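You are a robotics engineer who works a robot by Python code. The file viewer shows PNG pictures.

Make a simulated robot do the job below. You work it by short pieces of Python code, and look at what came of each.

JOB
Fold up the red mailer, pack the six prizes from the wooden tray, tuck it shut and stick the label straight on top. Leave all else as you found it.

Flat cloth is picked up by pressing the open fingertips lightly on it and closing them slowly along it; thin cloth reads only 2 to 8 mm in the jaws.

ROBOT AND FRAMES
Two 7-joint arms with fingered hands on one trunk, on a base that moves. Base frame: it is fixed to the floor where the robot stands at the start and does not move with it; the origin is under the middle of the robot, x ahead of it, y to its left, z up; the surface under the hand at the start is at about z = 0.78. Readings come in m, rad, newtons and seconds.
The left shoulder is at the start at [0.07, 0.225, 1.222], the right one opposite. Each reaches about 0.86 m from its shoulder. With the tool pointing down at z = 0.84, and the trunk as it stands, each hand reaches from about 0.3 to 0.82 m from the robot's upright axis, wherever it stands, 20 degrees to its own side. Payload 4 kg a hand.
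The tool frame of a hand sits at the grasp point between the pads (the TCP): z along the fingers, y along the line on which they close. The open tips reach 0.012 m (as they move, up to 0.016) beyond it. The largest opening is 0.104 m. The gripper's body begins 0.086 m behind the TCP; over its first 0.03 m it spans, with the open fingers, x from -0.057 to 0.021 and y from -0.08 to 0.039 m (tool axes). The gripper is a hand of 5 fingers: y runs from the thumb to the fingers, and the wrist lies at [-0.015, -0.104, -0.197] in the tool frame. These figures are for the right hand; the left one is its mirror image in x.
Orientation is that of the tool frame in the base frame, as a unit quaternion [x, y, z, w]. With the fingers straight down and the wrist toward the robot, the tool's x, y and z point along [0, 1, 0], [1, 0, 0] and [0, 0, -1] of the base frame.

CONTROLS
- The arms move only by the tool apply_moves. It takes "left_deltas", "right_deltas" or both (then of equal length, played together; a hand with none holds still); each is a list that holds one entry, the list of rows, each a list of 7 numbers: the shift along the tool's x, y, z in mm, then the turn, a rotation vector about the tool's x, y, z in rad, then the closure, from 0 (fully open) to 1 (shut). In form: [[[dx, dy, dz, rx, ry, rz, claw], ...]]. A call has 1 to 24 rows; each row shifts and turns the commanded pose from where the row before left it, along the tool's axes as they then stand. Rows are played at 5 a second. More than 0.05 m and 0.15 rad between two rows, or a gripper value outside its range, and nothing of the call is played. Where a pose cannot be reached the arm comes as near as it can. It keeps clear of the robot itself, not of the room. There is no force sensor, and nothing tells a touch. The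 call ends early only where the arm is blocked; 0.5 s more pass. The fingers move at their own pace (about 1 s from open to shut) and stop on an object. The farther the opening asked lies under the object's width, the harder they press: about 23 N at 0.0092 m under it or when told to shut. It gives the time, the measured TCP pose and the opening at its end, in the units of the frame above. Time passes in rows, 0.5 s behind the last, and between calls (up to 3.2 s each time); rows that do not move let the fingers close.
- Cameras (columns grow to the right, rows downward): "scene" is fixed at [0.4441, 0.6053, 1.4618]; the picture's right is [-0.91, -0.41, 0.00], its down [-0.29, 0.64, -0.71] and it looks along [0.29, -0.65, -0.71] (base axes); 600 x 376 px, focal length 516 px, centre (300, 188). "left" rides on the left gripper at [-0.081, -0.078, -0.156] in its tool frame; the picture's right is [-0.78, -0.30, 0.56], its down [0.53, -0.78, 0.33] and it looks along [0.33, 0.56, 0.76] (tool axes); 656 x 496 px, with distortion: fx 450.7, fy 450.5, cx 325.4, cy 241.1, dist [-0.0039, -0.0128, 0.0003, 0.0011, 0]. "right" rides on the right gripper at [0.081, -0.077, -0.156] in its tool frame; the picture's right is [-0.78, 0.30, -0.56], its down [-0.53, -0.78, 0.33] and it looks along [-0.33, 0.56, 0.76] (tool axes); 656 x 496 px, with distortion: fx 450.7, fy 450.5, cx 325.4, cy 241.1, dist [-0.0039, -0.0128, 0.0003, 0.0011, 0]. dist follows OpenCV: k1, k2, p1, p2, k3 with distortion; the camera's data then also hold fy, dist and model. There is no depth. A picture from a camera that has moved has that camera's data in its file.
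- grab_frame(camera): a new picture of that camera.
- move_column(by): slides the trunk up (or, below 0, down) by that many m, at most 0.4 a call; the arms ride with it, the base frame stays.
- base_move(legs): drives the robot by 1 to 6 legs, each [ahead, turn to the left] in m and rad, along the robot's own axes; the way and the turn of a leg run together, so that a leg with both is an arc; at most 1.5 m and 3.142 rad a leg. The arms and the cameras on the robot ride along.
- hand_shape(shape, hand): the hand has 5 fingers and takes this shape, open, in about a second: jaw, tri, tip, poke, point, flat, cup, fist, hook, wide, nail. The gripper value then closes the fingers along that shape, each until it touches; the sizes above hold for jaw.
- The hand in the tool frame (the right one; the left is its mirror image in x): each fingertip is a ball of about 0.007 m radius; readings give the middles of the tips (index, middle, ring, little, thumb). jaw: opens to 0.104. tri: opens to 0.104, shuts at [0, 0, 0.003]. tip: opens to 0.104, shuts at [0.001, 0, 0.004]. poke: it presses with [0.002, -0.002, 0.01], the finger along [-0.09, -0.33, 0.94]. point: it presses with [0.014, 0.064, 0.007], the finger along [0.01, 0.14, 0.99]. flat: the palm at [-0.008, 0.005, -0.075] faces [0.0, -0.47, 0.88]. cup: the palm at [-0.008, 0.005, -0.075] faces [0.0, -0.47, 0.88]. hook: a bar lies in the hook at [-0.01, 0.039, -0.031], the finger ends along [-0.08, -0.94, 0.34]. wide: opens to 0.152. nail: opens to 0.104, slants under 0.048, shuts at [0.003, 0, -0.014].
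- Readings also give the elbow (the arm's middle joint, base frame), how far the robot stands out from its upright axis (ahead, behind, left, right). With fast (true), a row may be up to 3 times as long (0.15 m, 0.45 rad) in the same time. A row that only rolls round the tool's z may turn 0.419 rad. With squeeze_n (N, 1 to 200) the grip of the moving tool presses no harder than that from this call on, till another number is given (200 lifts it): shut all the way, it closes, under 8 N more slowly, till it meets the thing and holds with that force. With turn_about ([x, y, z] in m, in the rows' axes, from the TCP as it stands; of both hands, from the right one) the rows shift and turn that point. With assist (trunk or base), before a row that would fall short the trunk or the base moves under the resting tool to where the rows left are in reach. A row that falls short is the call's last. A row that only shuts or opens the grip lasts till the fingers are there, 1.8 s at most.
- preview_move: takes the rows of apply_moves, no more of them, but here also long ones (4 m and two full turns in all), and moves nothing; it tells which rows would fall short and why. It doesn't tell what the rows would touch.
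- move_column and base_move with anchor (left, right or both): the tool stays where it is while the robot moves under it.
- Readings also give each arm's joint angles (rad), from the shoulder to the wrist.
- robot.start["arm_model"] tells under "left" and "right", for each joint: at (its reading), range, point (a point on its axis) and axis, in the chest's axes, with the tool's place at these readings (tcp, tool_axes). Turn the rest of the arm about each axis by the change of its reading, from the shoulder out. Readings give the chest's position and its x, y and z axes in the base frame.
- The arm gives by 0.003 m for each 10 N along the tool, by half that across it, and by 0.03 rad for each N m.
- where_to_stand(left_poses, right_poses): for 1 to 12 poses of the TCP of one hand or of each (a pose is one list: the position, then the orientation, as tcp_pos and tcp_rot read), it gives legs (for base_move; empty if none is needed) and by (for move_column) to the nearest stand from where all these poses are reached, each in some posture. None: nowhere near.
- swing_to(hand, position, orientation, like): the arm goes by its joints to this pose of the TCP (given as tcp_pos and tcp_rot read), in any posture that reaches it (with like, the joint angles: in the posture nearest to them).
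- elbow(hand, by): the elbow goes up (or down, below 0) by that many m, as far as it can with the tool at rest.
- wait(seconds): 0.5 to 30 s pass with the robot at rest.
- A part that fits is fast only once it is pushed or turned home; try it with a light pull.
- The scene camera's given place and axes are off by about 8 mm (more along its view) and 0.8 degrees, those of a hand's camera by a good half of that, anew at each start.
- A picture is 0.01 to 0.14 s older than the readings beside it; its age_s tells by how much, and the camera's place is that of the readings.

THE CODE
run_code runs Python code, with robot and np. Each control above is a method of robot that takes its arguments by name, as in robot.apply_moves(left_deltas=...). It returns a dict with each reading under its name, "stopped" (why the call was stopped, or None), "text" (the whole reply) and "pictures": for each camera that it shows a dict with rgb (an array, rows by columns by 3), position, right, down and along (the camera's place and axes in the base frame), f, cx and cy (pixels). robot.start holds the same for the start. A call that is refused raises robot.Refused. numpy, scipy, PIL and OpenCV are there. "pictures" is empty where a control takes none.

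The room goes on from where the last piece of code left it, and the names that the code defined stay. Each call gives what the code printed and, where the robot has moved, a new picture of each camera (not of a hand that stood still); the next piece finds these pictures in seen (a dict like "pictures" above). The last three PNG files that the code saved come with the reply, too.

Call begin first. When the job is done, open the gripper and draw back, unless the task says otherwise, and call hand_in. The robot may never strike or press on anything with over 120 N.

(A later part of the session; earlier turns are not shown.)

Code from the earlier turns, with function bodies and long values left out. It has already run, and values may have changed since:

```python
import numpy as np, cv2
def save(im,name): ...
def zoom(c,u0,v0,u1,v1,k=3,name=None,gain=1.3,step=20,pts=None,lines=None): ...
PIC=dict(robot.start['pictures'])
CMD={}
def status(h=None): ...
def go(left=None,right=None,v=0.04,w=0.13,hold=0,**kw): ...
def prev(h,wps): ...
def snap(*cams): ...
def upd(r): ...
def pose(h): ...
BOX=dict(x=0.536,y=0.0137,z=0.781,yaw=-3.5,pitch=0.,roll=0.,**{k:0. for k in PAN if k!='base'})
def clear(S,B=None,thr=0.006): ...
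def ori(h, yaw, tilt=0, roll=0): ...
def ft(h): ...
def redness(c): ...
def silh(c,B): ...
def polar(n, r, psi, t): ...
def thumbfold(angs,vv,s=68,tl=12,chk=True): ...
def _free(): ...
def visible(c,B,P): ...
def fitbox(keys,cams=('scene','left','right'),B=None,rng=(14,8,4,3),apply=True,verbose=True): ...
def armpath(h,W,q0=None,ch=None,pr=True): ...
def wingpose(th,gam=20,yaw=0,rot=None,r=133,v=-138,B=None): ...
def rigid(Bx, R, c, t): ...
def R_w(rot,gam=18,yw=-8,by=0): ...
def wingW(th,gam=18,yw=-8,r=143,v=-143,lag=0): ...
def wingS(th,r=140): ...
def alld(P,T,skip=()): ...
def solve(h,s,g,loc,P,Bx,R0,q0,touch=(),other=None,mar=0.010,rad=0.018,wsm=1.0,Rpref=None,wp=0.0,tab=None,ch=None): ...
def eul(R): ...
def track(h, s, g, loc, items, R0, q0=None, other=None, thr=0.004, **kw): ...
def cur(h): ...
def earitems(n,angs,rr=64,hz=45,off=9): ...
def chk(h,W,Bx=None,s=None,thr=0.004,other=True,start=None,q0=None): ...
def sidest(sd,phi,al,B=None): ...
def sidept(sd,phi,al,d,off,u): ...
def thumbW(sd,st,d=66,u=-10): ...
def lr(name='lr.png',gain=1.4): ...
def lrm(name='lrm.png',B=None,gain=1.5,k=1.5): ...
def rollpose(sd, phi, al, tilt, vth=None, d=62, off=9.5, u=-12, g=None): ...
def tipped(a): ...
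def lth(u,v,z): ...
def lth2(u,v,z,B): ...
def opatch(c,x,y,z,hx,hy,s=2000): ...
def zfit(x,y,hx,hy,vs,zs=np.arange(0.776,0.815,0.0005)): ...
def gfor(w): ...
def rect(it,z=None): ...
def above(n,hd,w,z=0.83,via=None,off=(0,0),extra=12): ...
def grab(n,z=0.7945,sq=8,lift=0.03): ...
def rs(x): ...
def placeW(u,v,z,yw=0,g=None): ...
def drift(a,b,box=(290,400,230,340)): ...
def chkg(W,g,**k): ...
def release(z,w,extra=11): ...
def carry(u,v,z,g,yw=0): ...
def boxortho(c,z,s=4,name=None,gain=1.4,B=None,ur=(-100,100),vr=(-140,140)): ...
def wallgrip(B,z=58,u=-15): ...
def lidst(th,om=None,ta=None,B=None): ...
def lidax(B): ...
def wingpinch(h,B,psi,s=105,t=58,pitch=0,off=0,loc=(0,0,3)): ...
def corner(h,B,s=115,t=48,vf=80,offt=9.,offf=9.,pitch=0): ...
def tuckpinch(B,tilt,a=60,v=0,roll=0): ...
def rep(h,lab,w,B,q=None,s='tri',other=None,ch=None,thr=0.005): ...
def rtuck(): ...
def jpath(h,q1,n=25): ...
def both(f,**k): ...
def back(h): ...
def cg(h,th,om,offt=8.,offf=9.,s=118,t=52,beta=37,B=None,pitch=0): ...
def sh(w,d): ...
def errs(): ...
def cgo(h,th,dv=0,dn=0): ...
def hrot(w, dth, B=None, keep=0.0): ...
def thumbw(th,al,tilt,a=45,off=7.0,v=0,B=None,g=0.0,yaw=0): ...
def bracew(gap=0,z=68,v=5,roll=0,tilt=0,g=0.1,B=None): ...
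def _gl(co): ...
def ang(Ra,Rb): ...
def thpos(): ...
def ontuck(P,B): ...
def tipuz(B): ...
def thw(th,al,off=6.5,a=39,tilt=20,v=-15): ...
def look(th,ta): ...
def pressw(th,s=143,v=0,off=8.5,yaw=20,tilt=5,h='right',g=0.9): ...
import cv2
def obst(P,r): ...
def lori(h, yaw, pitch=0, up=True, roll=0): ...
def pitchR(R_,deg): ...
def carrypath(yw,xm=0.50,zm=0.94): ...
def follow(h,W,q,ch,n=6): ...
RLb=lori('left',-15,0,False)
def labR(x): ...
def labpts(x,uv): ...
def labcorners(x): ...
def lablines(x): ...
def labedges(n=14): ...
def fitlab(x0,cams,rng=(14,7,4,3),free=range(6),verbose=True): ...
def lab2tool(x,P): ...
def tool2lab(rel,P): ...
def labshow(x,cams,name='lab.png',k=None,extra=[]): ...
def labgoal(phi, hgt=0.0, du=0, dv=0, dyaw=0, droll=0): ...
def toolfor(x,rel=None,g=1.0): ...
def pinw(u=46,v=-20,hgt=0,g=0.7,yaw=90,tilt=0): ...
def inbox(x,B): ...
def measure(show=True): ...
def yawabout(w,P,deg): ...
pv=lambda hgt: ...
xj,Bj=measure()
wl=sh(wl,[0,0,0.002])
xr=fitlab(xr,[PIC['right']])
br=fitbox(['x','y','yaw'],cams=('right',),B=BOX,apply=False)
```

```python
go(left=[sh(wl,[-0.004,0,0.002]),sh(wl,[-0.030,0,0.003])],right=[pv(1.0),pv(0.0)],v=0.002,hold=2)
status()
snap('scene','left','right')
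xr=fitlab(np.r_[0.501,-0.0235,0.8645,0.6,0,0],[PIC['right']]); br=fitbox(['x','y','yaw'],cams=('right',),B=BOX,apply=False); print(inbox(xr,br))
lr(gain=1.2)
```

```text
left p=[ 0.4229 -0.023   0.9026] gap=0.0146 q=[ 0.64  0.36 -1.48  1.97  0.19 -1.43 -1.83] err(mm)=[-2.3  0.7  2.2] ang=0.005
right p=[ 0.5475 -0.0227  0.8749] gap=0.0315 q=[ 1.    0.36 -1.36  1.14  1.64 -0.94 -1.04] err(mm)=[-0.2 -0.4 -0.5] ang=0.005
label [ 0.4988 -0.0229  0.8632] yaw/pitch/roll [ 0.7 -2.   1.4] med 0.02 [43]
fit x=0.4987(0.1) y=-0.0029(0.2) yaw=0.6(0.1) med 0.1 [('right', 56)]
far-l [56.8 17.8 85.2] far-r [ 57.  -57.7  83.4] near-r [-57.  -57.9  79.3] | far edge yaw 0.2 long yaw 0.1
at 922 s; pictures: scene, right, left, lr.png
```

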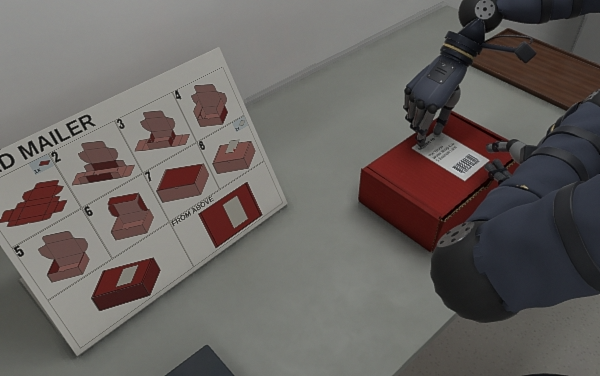

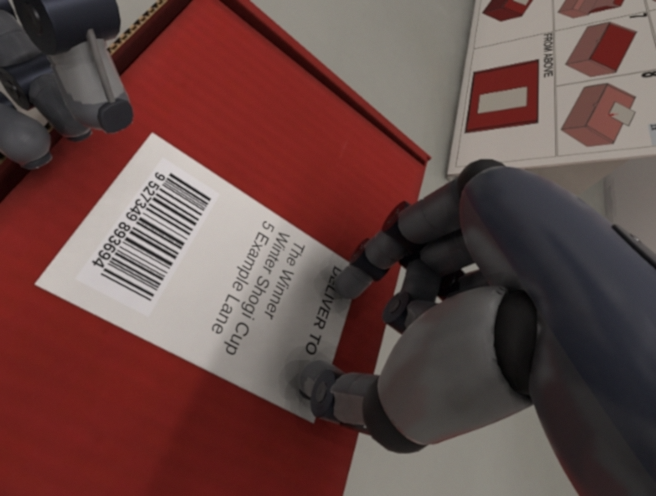

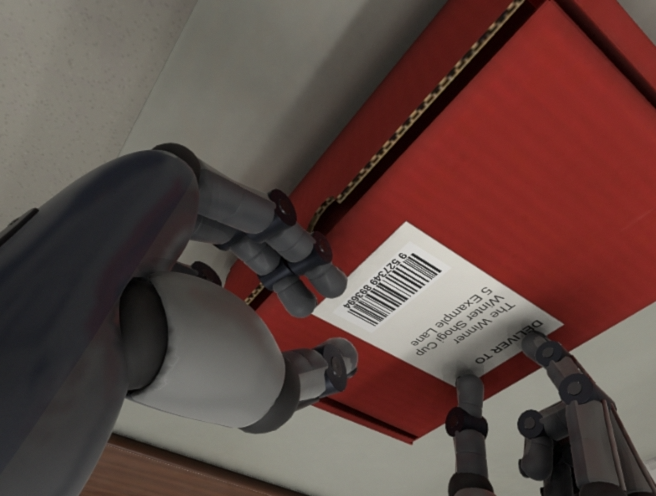

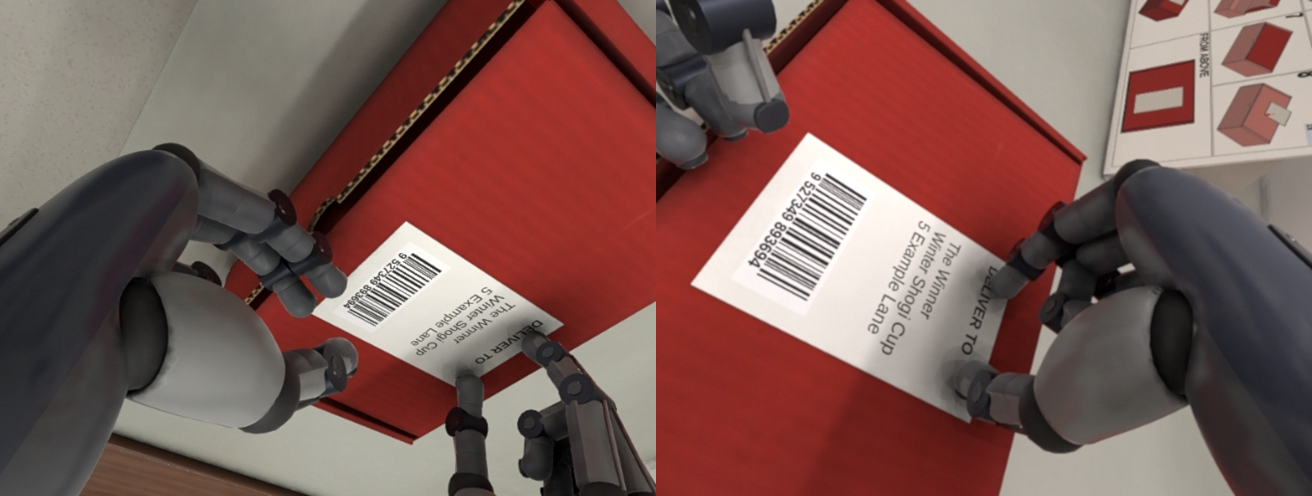

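```python
c0=(CMD['left'][0].copy(),CMD['left'][1].copy(),0.85)
W=[sh(c0,[0,0,0.03]),(np.array([0.43,0.08,0.96]),pitchR(RLb,18),0.7),(np.array([0.45,0.20,0.96]),pitchR(RLb,10),0.5)]
print(prev('left',W)); chk('left',W,BOX,'tri')
go(left=W[:1],v=0.008); go(left=W[1:],v=0.025,hold=1)
def press(u,v=-20,g=0.6,tgt=2.8,zmin=-11,yaw=90):
    f_=lambda hgt:sh(pinw(u=u,v=v,hgt=hgt,g=g,yaw=yaw),[0.0006,0.0004,0.0008])
    go(right=[f_(8)],v=0.015,hold=2)
    e0=(pose('right')[0][2]-CMD['right'][0][2])*1000; out=[]
    hgt=0.
    while True:
        go(right=[f_(hgt)],v=0.004)
        e=(pose('right')[0][2]-CMD['right'][0][2])*1000-e0; out.append((hgt,round(e,1)))
        if e>=tgt or hgt<=zmin: break
        hgt-=1.5
    go(right=[f_(hgt)],hold=3)
    print(u,v,'e0 %.1f'%e0,out,'z %.4f'%pose('right')[0][2],np.round(ft('right')[[0,4]],1).tolist())
    go(right=[f_(8)],v=0.004)
go(right=[pv(-2)],v=0.002,hold=2); status('right')
go(right=[pv(-4)],v=0.002,hold=3); status('right')
go(right=[pv(8)],v=0.004)
press(0,g=0.75)
snap('scene','left','right')
xr=fitlab(xr,[PIC['right']]); br=fitbox(['x','y','yaw'],cams=('right',),B=BOX,apply=False); print(inbox(xr,br))
lr(gain=1.2)
```

```text
every row is in reach
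left fingertips at the last pose, as now bent (base frame): [[0.532, 0.088, 0.945], [0.521, 0.074, 0.946], [0.47, 0.097, 0.978], [0.458, 0.092, 0.982], [0.531, 0.08, 0.976]]
chk left margin 0.21 ikerr 0.000 {}
right p=[ 0.5478 -0.0221  0.8745] gap=0.0321 q=[ 1.    0.35 -1.36  1.13  1.65 -0.94 -1.05] err(mm)=[0.1 0.3 1.1] ang=0.008
right p=[ 0.5479 -0.0222  0.8756] gap=0.0297 q=[ 1.    0.35 -1.36  1.13  1.64 -0.94 -1.05] err(mm)=[0.2 0.1 4.2] ang=0.006
0 -20 e0 -0.5 [(0.0, np.float64(1.1)), (-1.5, np.float64(2.2)), (-3.0, np.float64(3.6))] z 0.8752 [[-0.5, 19.7, 3.5], [0.9, -19.9, 3.0]]
label [ 0.4986 -0.0234  0.8649] yaw/pitch/roll [ 0.8 -1.7  0.5] med 0.04 [39]
fit x=0.4991(0.4) y=-0.0024(0.2) yaw=1.0(0.3) med 0.14 [('right', 42)]
far-l [56.2 16.5 85.9] far-r [ 56.  -59.   85.3] near-r [-57.9 -58.6  81.9] | far edge yaw -0.2 long yaw -0.2
at 934 s; pictures: scene, right, left, lr.png
```

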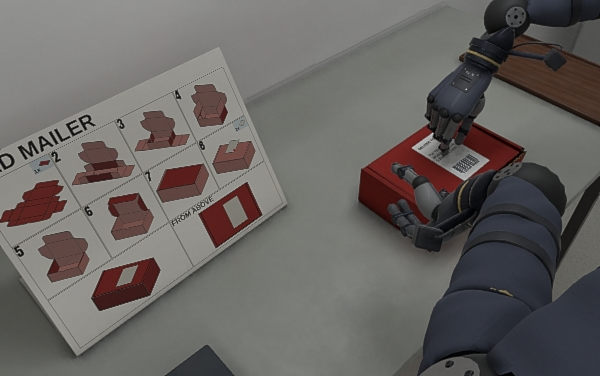

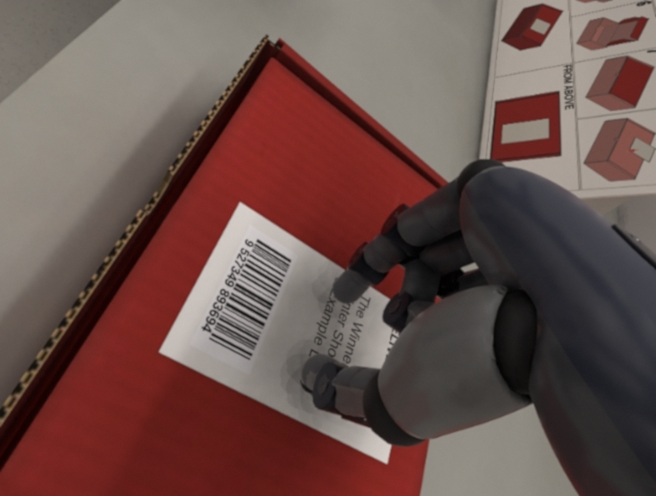

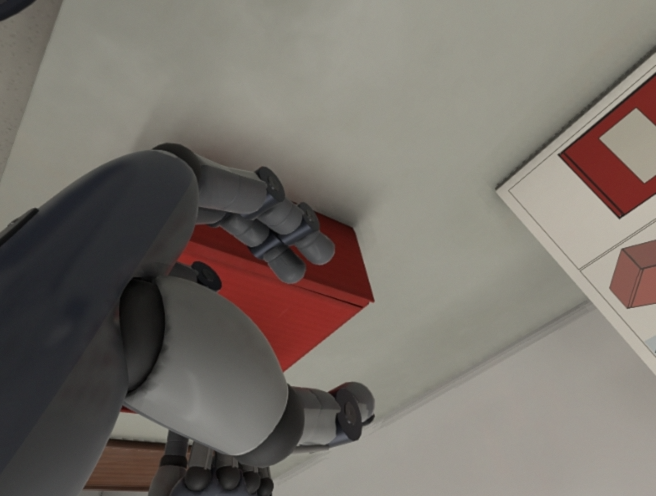

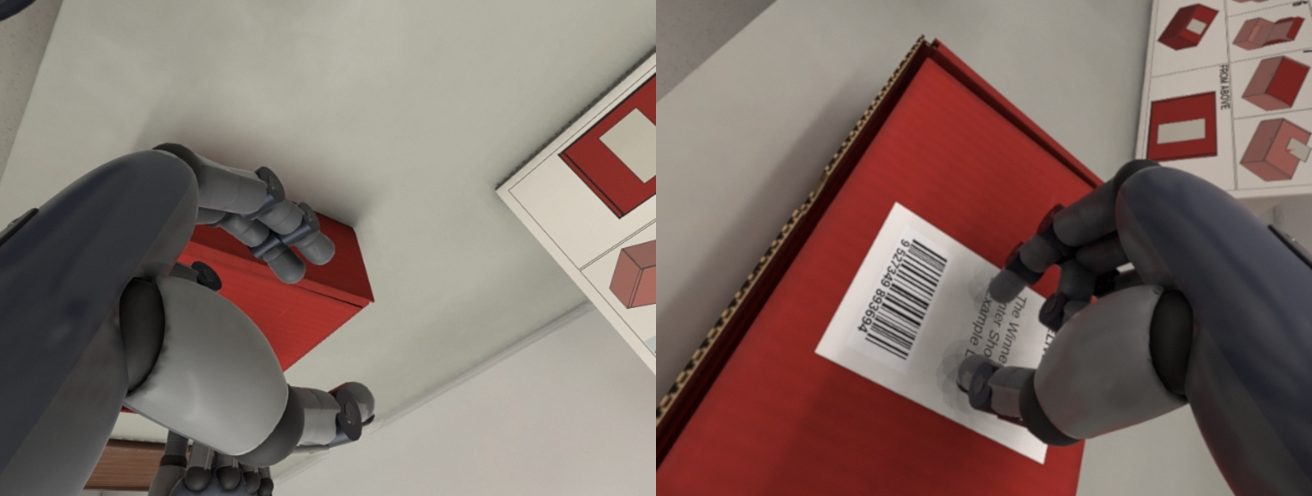

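```python
press(0,g=0.97,tgt=3)
for u_ in (-23,-46,23,46):
    press(u_,g=0.62,tgt=3)
snap('scene','left','right')
xr=fitlab(xr,[PIC['right']]); br=fitbox(['x','y','yaw'],cams=('right',),B=BOX,apply=False); print(inbox(xr,br))
```

```text
0 -20 e0 0.8 [(0.0, np.float64(-1.0)), (-1.5, np.float64(0.2)), (-3.0, np.float64(1.9)), (-4.5, np.float64(3.1))] z 0.8749 [[0.6, 8.4, 3.8], [0.4, -10.3, 2.9]]
-23 -20 e0 0.2 [(0.0, np.float64(-0.3)), (-1.5, np.float64(0.6)), (-3.0, np.float64(2.0)), (-4.5, np.float64(3.4))] z 0.8737 [[0.4, 26.8, 4.0], [-0.1, -27.5, 2.7]]
-46 -20 e0 -0.2 [(0.0, np.float64(-1.3)), (-1.5, np.float64(-0.2)), (-3.0, np.float64(1.2)), (-4.5, np.float64(2.5)), (-6.0, np.float64(3.9))] z 0.8721 [[0.0, 25.5, 3.7], [0.0, -27.7, 2.9]]
23 -20 e0 0.0 [(0.0, np.float64(-0.4)), (-1.5, np.float64(0.9)), (-3.0, np.float64(2.3)), (-4.5, np.float64(4.1))] z 0.8743 [[0.4, 25.5, 3.2], [0.4, -28.2, 2.1]]
46 -20 e0 -0.2 [(0.0, np.float64(0.7)), (-1.5, np.float64(2.3)), (-3.0, np.float64(3.5))] z 0.8756 [[-0.2, 27.3, 4.2], [-0.5, -26.8, 3.3]]
label [ 0.4998 -0.0236  0.8637] yaw/pitch/roll [ 0.7 -1.8  1.1] med 0.03 [47]
fit x=0.4996(0.1) y=-0.0032(0.2) yaw=0.5(0.1) med 0.12 [('right', 60)]
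far-l [56.8 17.5 85.2] far-r [ 57.1 -57.9  83.8] near-r [-56.9 -58.4  80.2] | far edge yaw 0.2 long yaw 0.2
at 962 s; pictures: scene, right
```

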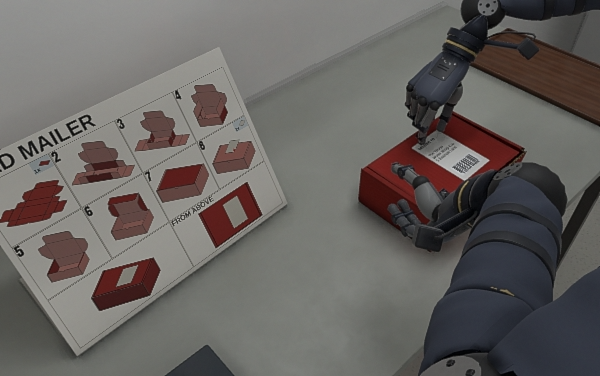

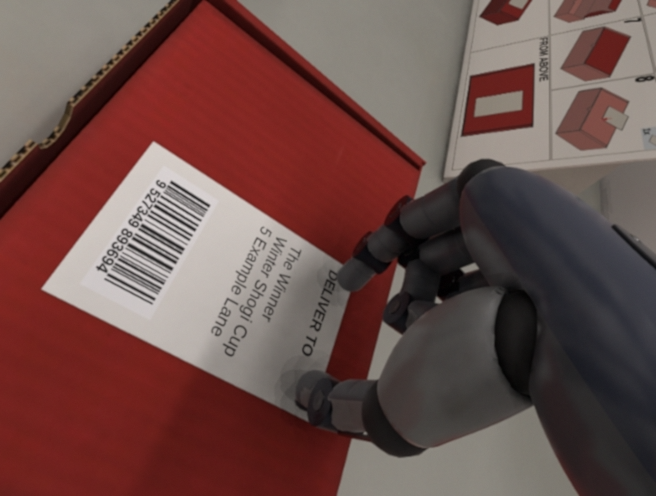

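```python
fA=lambda hgt,dv=0,du=0:sh(pinw(u=0+du,v=-20+dv,hgt=hgt,g=0.75),[0.0006,0.0004,0.0008])
def rel():
    global xr
    snap('right','scene')
    xr=fitlab(xr,[PIC['right']],verbose=False); br=fitbox(['x','y','yaw'],cams=('right',),B=BOX,apply=False); print(np.round(xr,4),inbox(xr,br))
    return PIC['right'],PIC['scene']
go(right=[fA(10)],v=0.015,hold=2); A0=rel()
go(right=[fA(-1.3)],v=0.003,hold=1); status('right')
go(right=[fA(-1.3,5)],v=0.002,hold=1); status('right'); print(ft('right')[[0,4]])
go(right=[fA(10,5),fA(10)],v=0.004,hold=2); A1=rel()
save(np.hstack([zoom(A0[1],400,115,520,205,7,None,gain=1.3,step=20),zoom(A1[1],400,115,520,205,7,None,gain=1.3,step=20)]),'s.png')
```

```text
fit x=0.4993(0.3) y=-0.0019(0.2) yaw=1.4(0.2) med 0.39 [('right', 45)]
[ 0.4986 -0.024   0.8658  0.8416 -1.6238  0.3758] far-l [56.1 15.1 86.7] far-r [ 55.4 -60.4  86.2] near-r [-58.5 -59.3  82.9] | far edge yaw -0.6 long yaw -0.6
right p=[ 0.4991 -0.0241  0.8744] gap=0.0279 q=[ 0.97  0.46 -1.42  1.38  1.56 -0.87 -0.88] err(mm)=[-0.1 -1.5  0.9] ang=0.005
right p=[ 0.4986 -0.0181  0.873 ] gap=0.0255 q=[ 0.97  0.45 -1.42  1.37  1.55 -0.87 -0.88] err(mm)=[-0.5 -0.5 -0.5] ang=0.004
[[  1.7  15.3   3.1]
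 [ -0.3 -17.1   1.7]]
fit x=0.499(0.2) y=-0.0025(0.2) yaw=0.9(0.1) med 0.24 [('right', 44)]
[ 0.4992 -0.0226  0.8645  0.8099 -1.4459  0.2729] far-l [56.9 17.5 85.1] far-r [ 56.8 -58.   84.7] near-r [-57.2 -57.8  81.8] | far edge yaw -0.1 long yaw -0.1
at 968 s; pictures: scene, right, s.png
```

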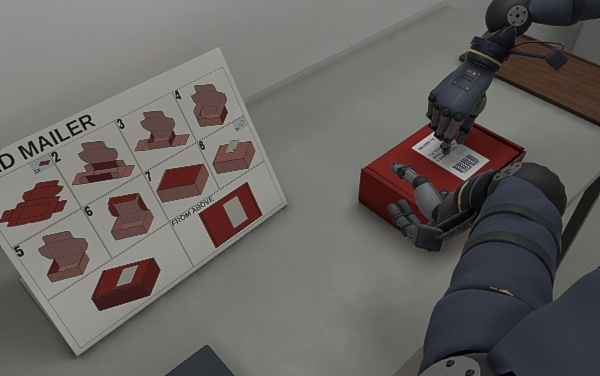

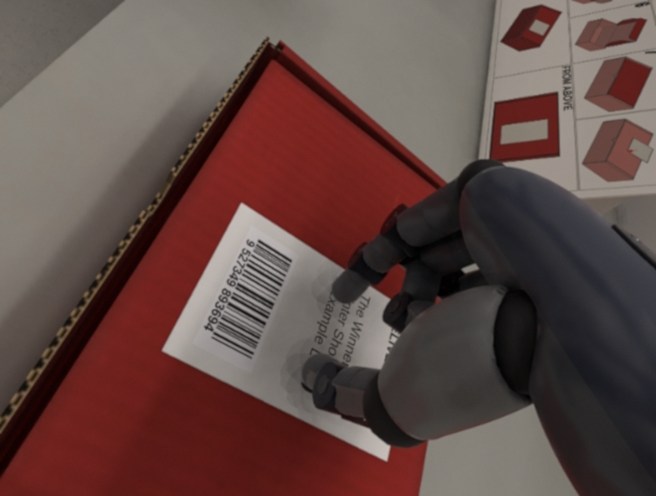

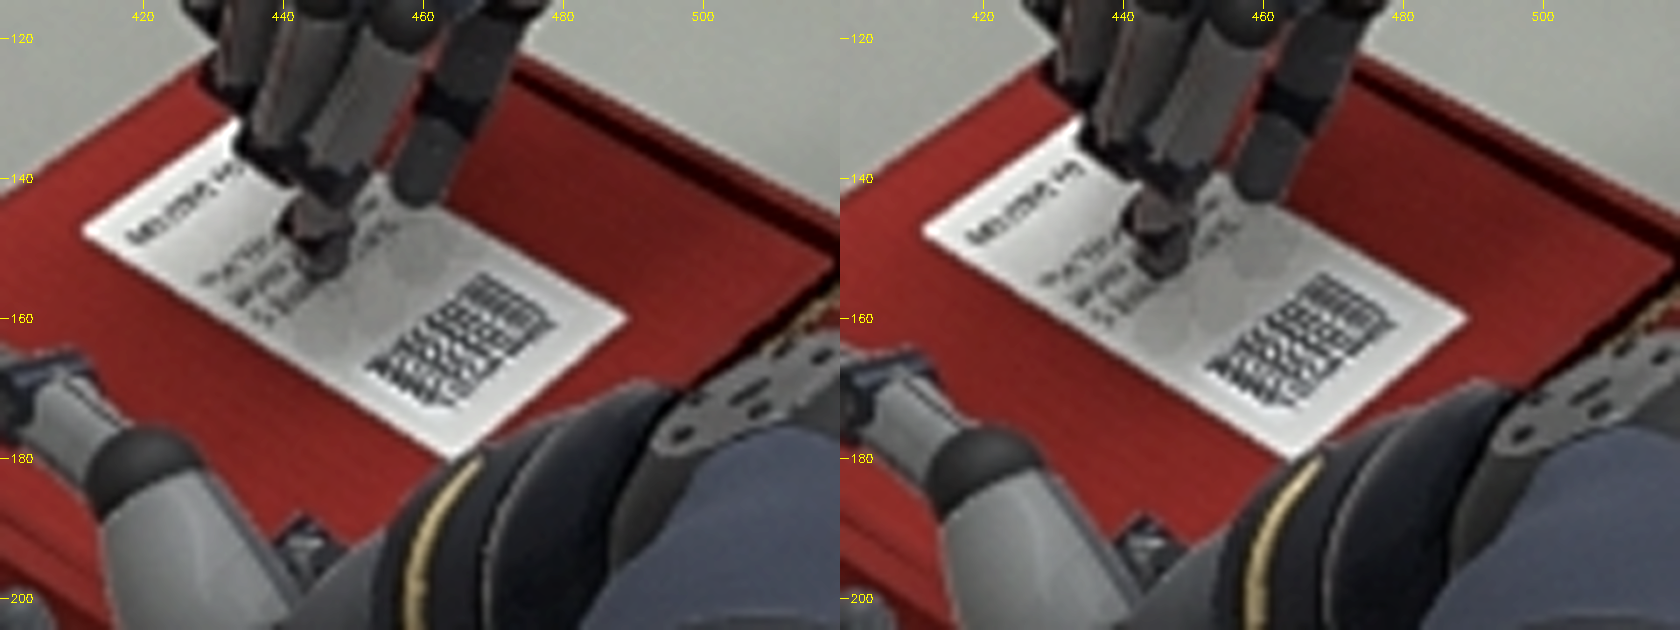

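```python
go(right=[fA(-2.7)],v=0.003,hold=1); status('right')
go(right=[fA(-2.7,7)],v=0.002,hold=1); status('right'); print(ft('right')[[0,4]])
go(right=[fA(10,7),fA(10)],v=0.004,hold=2); A2=rel()
save(np.hstack([zoom(A1[1],350,100,540,260,4.5,None,gain=1.3,step=20),zoom(A2[1],350,100,540,260,4.5,None,gain=1.3,step=20)]),'s.png')
for c in (A1[1],A2[1]):
    x_=fitlab(xr,[c],free=[0,1,3],rng=(8,4,3))
d_=np.abs(A1[1]['rgb'].astype(float)-A2[1]['rgb'].astype(float)).sum(2)
save(cv2.resize(np.clip(d_[100:260,350:540]*3,0,255).astype(np.uint8),None,fx=4,fy=4)[...,None].repeat(3,2),'d.png')
```

```text
right p=[ 0.4985 -0.023   0.8742] gap=0.0265 q=[ 0.96  0.46 -1.41  1.38  1.55 -0.87 -0.88] err(mm)=[-0.7 -0.4  2.1] ang=0.006
right p=[ 0.5014 -0.0164  0.8744] gap=0.0236 q=[ 0.96  0.44 -1.41  1.37  1.55 -0.87 -0.88] err(mm)=[ 2.2 -0.8  2.3] ang=0.006
[[  0.2  18.8   3.7]
 [ -0.2 -18.6   2.8]]
fit x=0.4991(0.2) y=-0.0023(0.2) yaw=0.9(0.2) med 0.22 [('right', 43)]
[ 0.4992 -0.0225  0.8642  0.7323 -1.5534  0.6025] far-l [56.9 17.4 85.1] far-r [ 56.7 -58.1  84.3] near-r [-57.2 -57.7  81.2] | far edge yaw -0.2 long yaw -0.2
label [ 0.4972 -0.0178  0.8642] yaw/pitch/roll [ 0.9 -1.6  0.6] med 0.24 [51]
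label [ 0.4974 -0.0179  0.8642] yaw/pitch/roll [ 0.8 -1.6  0.6] med 0.31 [51]
at 972 s; pictures: scene, s.png, d.png
```

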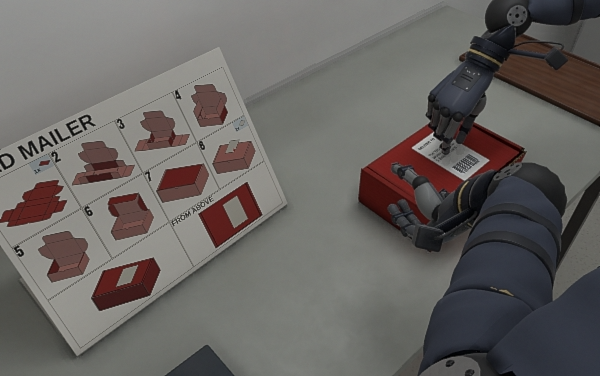

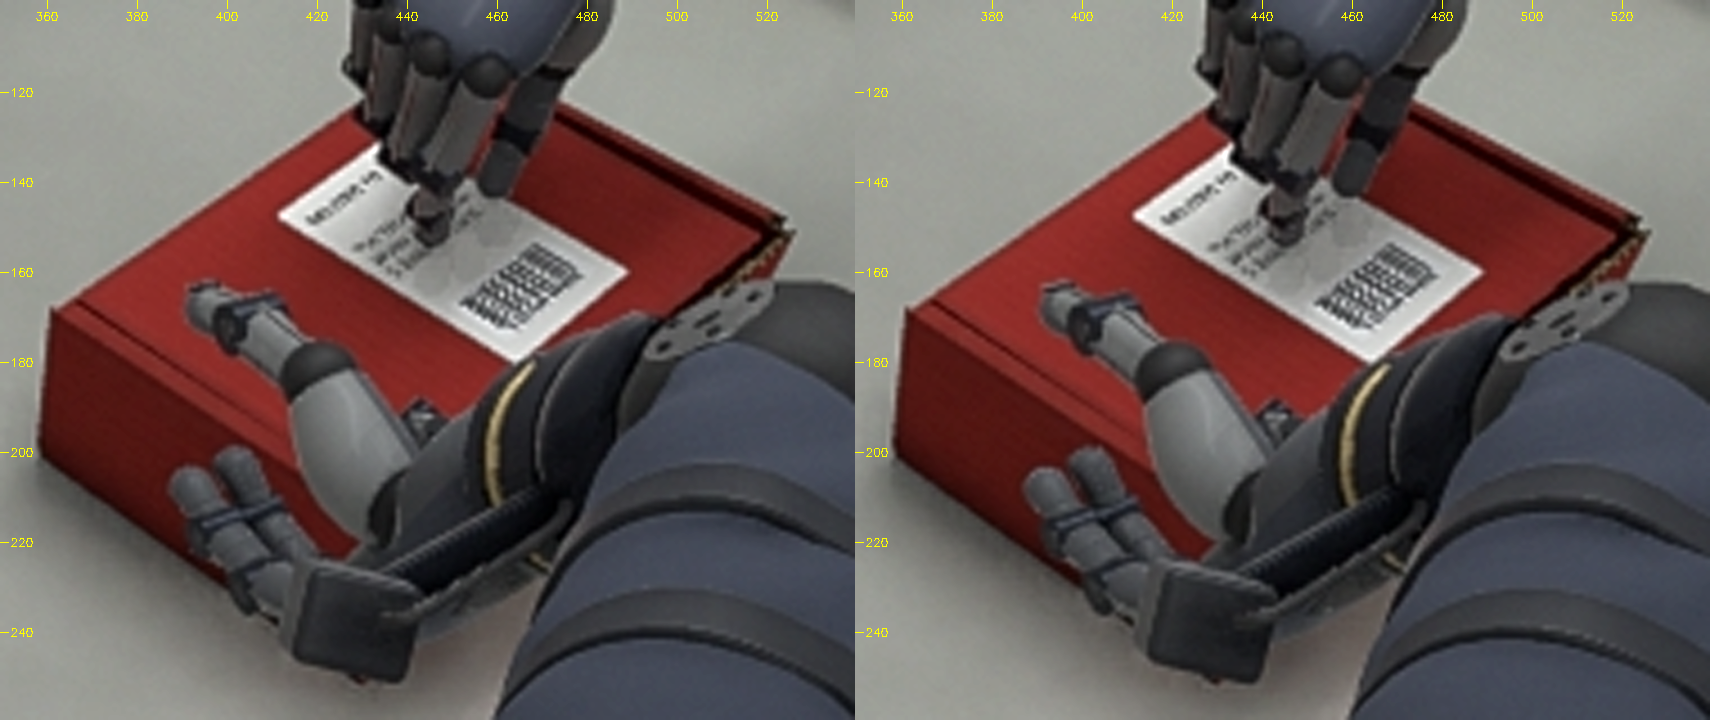

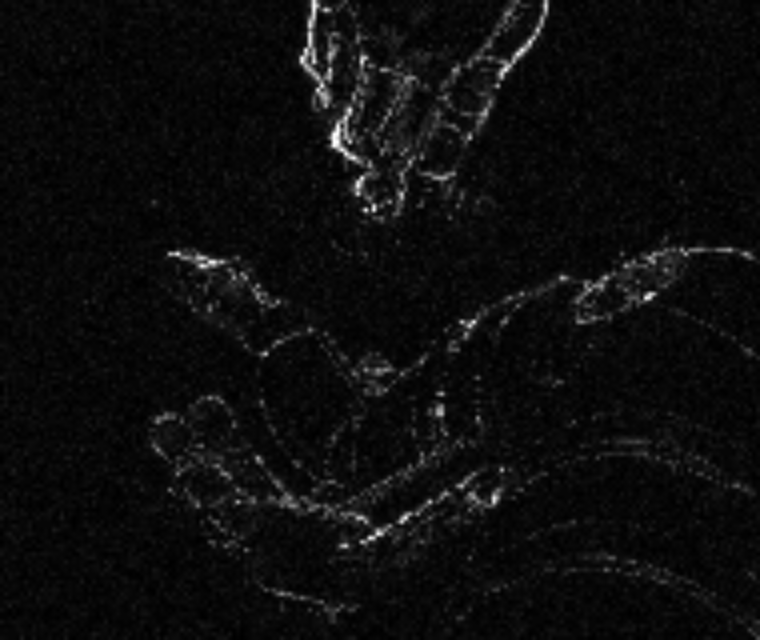

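```python
for u_,h_ in ((0,-6.3),(-42,-7.5),(42,-5.5)):
    f_=lambda hgt:sh(pinw(u=u_,v=-20,hgt=hgt,g=0.75),[0.0006,0.0004,0.0008])
    go(right=[f_(8)],v=0.015,hold=1)
    go(right=[f_(0)],v=0.004)
    go(right=[f_(h_)],v=0.002,hold=8); status('right')
    if u_==0:
        go(right=[sh(f_(h_),[0,0.006,0])],v=0.002,hold=1); status('right')
        go(right=[sh(f_(8),[0,0.006,0])],v=0.004)
    else: go(right=[f_(8)],v=0.004)
go(right=[fA(10)],v=0.015,hold=2); A3=rel()
d_=np.abs(A2[1]['rgb'].astype(float)-A3[1]['rgb'].astype(float)).sum(2)
save(cv2.resize(np.clip(d_[100:260,350:540]*3,0,255).astype(np.uint8),None,fx=4,fy=4)[...,None].repeat(3,2),'d.png')
```

```text
right p=[ 0.4995 -0.024   0.8736] gap=0.0293 q=[ 0.97  0.46 -1.43  1.37  1.57 -0.86 -0.89] err(mm)=[ 0.2 -1.4  5.1] ang=0.010
right p=[ 0.5006 -0.0196  0.8753] gap=0.0246 q=[ 0.98  0.45 -1.43  1.36  1.56 -0.86 -0.87] err(mm)=[ 1.4 -3.   6.8] ang=0.008
right p=[ 0.4576 -0.0243  0.8745] gap=0.0251 q=[ 0.95  0.53 -1.48  1.55  1.46 -0.81 -0.74] err(mm)=[ 0.3 -1.5  7.6] ang=0.009
right p=[ 0.5417 -0.0225  0.8757] gap=0.0237 q=[ 0.99  0.37 -1.36  1.16  1.64 -0.93 -1.03] err(mm)=[ 0.5 -0.1  5.9] ang=0.006
fit x=0.4991(0.2) y=-0.0022(0.2) yaw=1.3(0.1) med 0.37 [('right', 45)]
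[ 0.4987 -0.024   0.8654  0.8146 -1.525   0.5248] far-l [56.4 15.6 86.2] far-r [ 55.8 -59.9  85.5] near-r [-58.1 -59.   82.5] | far edge yaw -0.4 long yaw -0.5
at 992 s; pictures: scene, d.png
```

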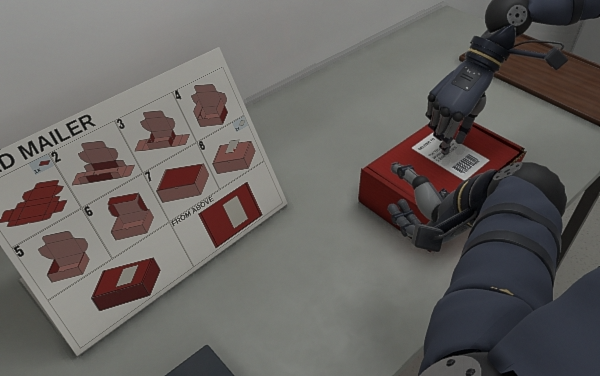

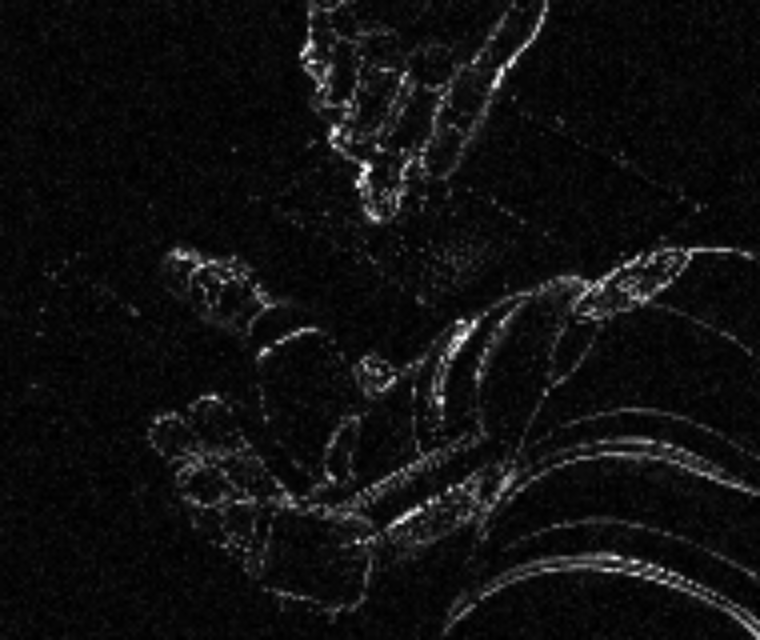

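```python
c0=(CMD['right'][0].copy(),CMD['right'][1].copy(),0.75)
WR=[sh(c0,[0,0,0.06]),(np.array([0.46,-0.14,1.02]),ori('right',70,0),0.0),(np.array([0.42,-0.24,1.06]),ori('right',60,0),0.0)]
WL=[(np.array([0.44,0.32,1.0]),RLb,0.0),(np.array([0.40,0.42,1.04]),RLb,0.0)]
print(prev('right',WR)); chk('right',WR,BOX,'tip'); print(prev('left',WL)); chk('left',WL,BOX,'tri')
go(right=WR[:1],v=0.02); go(left=WL,v=0.025); go(right=WR[1:],v=0.025,hold=2)
upd(robot.wait(seconds=8))
status(); snap('scene','left','right')
Bf=fitbox(['x','y','yaw','lid','F','B'],cams=('scene','right'),B=BOX,apply=False)
xf=fitlab(xr,[PIC['right']]); print(inbox(xf,fitbox(['x','y','yaw'],cams=('right',),B=BOX,apply=False)))
s0=robot.start['pictures']['scene']['rgb']
save(np.clip(np.hstack([s0,PIC['scene']['rgb']])*1.3,0,255).astype(np.uint8),'cmp.png')
save(zoom(PIC['scene'],340,80,560,270,5,None,gain=1.3,step=400),'s.png')
save(zoom(PIC['right'],0,0,400,400,2.4,None,gain=1.4,step=1000),'r.png')
```

```text
every row is in reach
right fingertips at the last pose, as now bent (base frame): [[0.34, -0.298, 1.056], [0.325, -0.32, 1.107], [0.332, -0.335, 1.116], [0.338, -0.345, 1.122], [0.305, -0.324, 1.057]]
chk right margin 0.36 ikerr 0.000 {}
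every row is in reach
left fingertips at the last pose, as now bent (base frame): [[0.578, 0.309, 1.007], [0.567, 0.296, 1.007], [0.511, 0.319, 1.048], [0.498, 0.315, 1.05], [0.572, 0.303, 1.074]]
chk left margin 0.22 ikerr 0.000 {}
left p=[0.396  0.421  1.0407] gap=0.0986 q=[ 0.6   1.88 -1.54  2.22 -1.14 -0.3  -0.65] err(mm)=[-4.   1.   0.7] ang=0.007
right p=[ 0.4209 -0.2415  1.0591] gap=0.1022 q=[ 1.09  1.35 -1.25  2.16  1.59 -0.88 -0.33] err(mm)=[ 0.9 -1.5 -0.9] ang=0.002
fit x=0.4986(0.2) y=-0.0052(0.2) yaw=0.5(0.1) lid=87.2(0.3) F=86.4(0.2) B=89.5(0.2) med 0.67 [('scene', 360), ('right', 244)]
label [ 0.4968 -0.0271  0.8697] yaw/pitch/roll [ 1.  -1.1  0.4] med 0.22 [56]
fit x=0.499(0.1) y=-0.0056(0.2) yaw=0.6(0.1) med 0.74 [('right', 290)]
far-l [54.3 16.7 90.1] far-r [ 54.9 -58.8  89.5] near-r [-59.1 -59.6  87.3] | far edge yaw 0.4 long yaw 0.4
at 1007 s; pictures: scene, right, left, cmp.png, s.png, r.png
```

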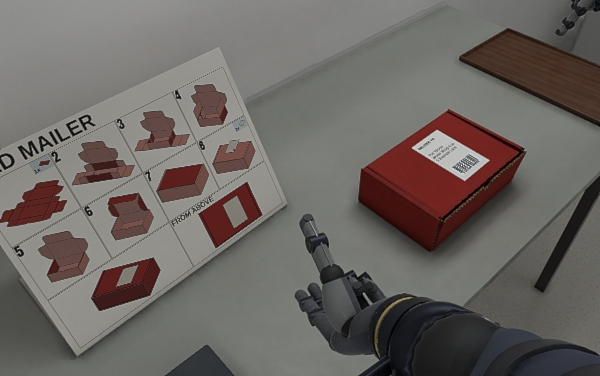

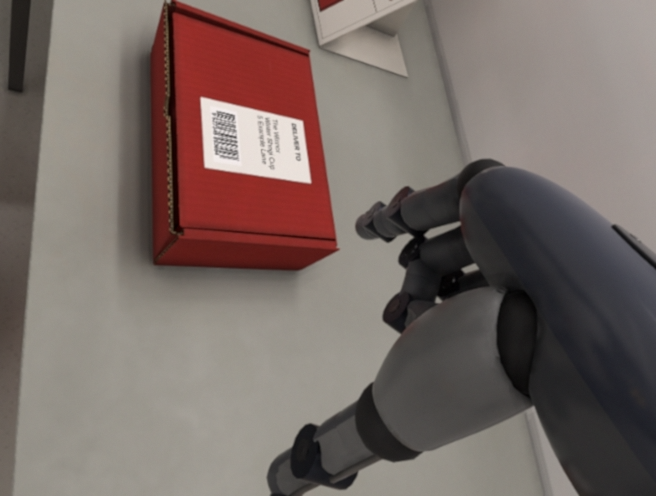

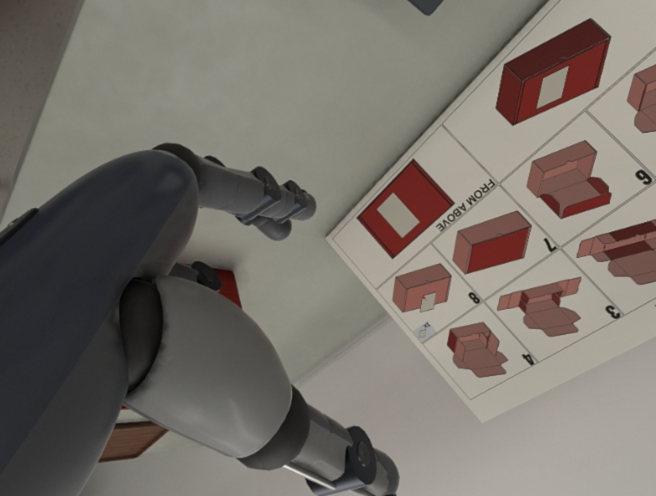

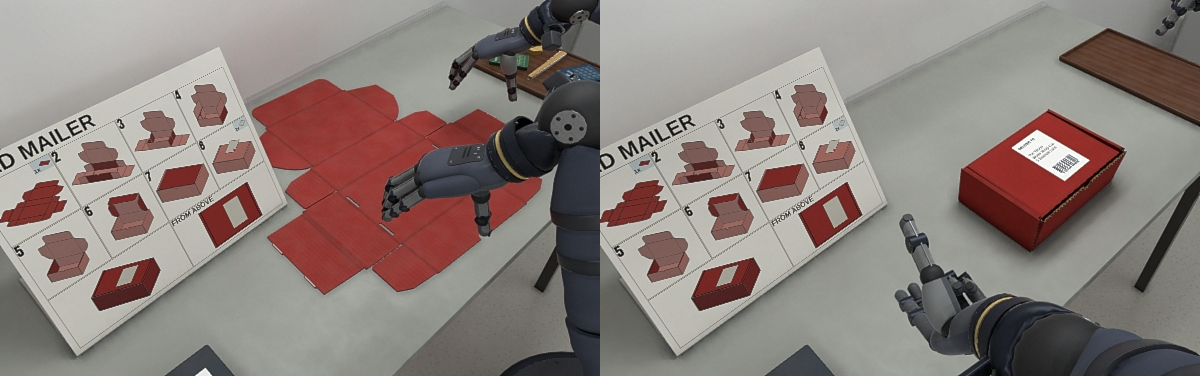

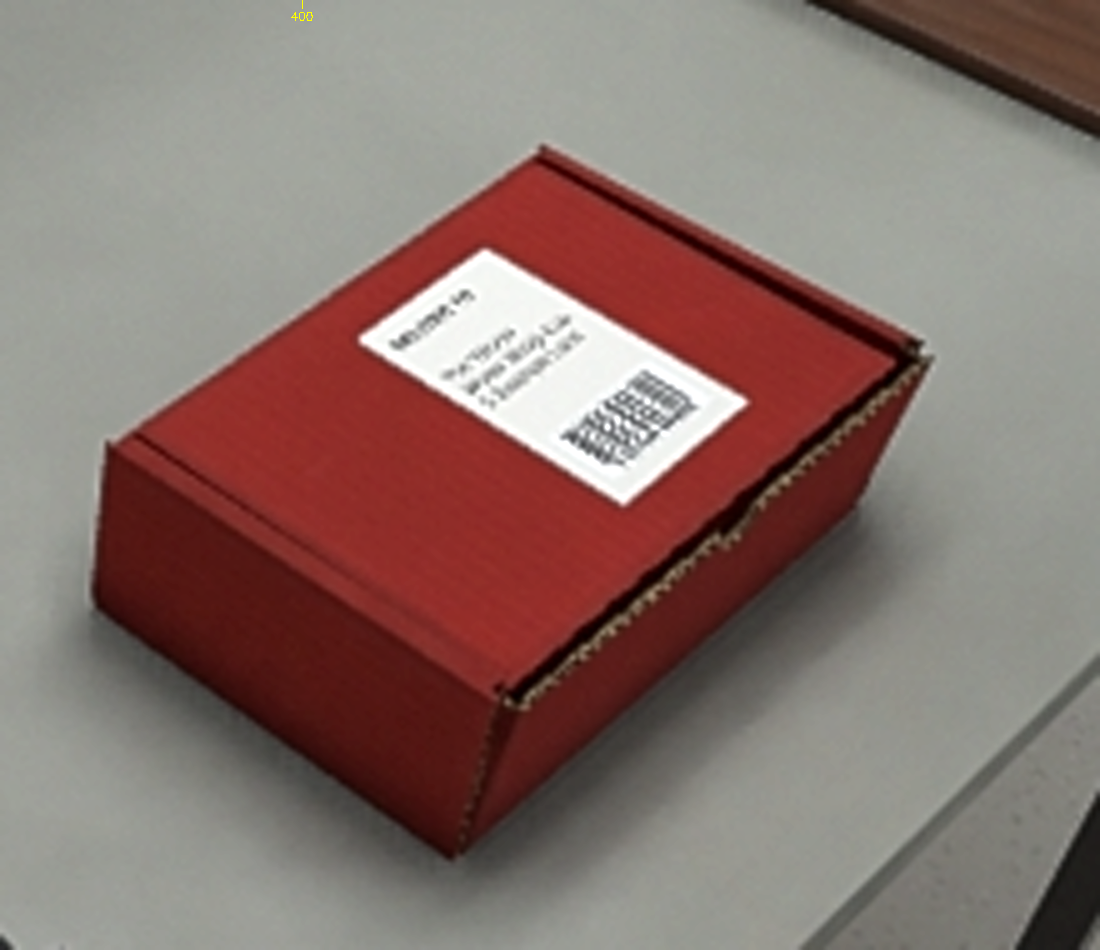

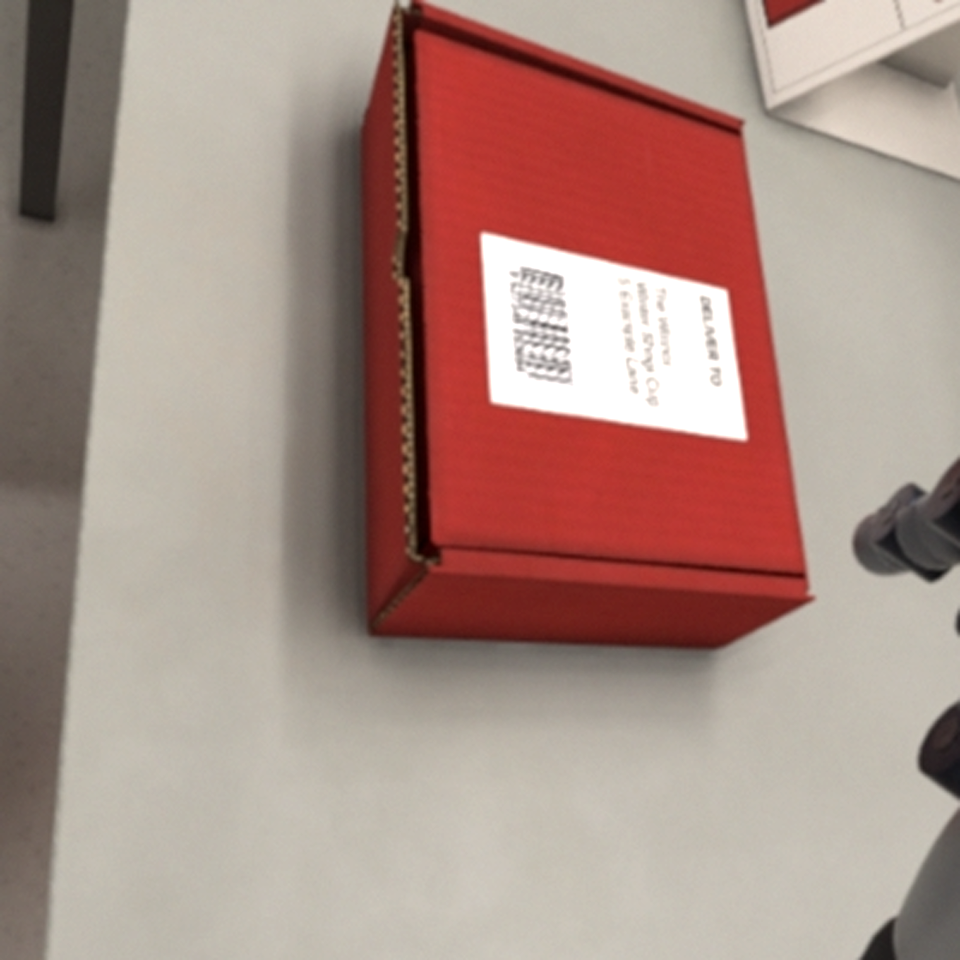

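Request:
hand_in()

```text
Handed in.
```

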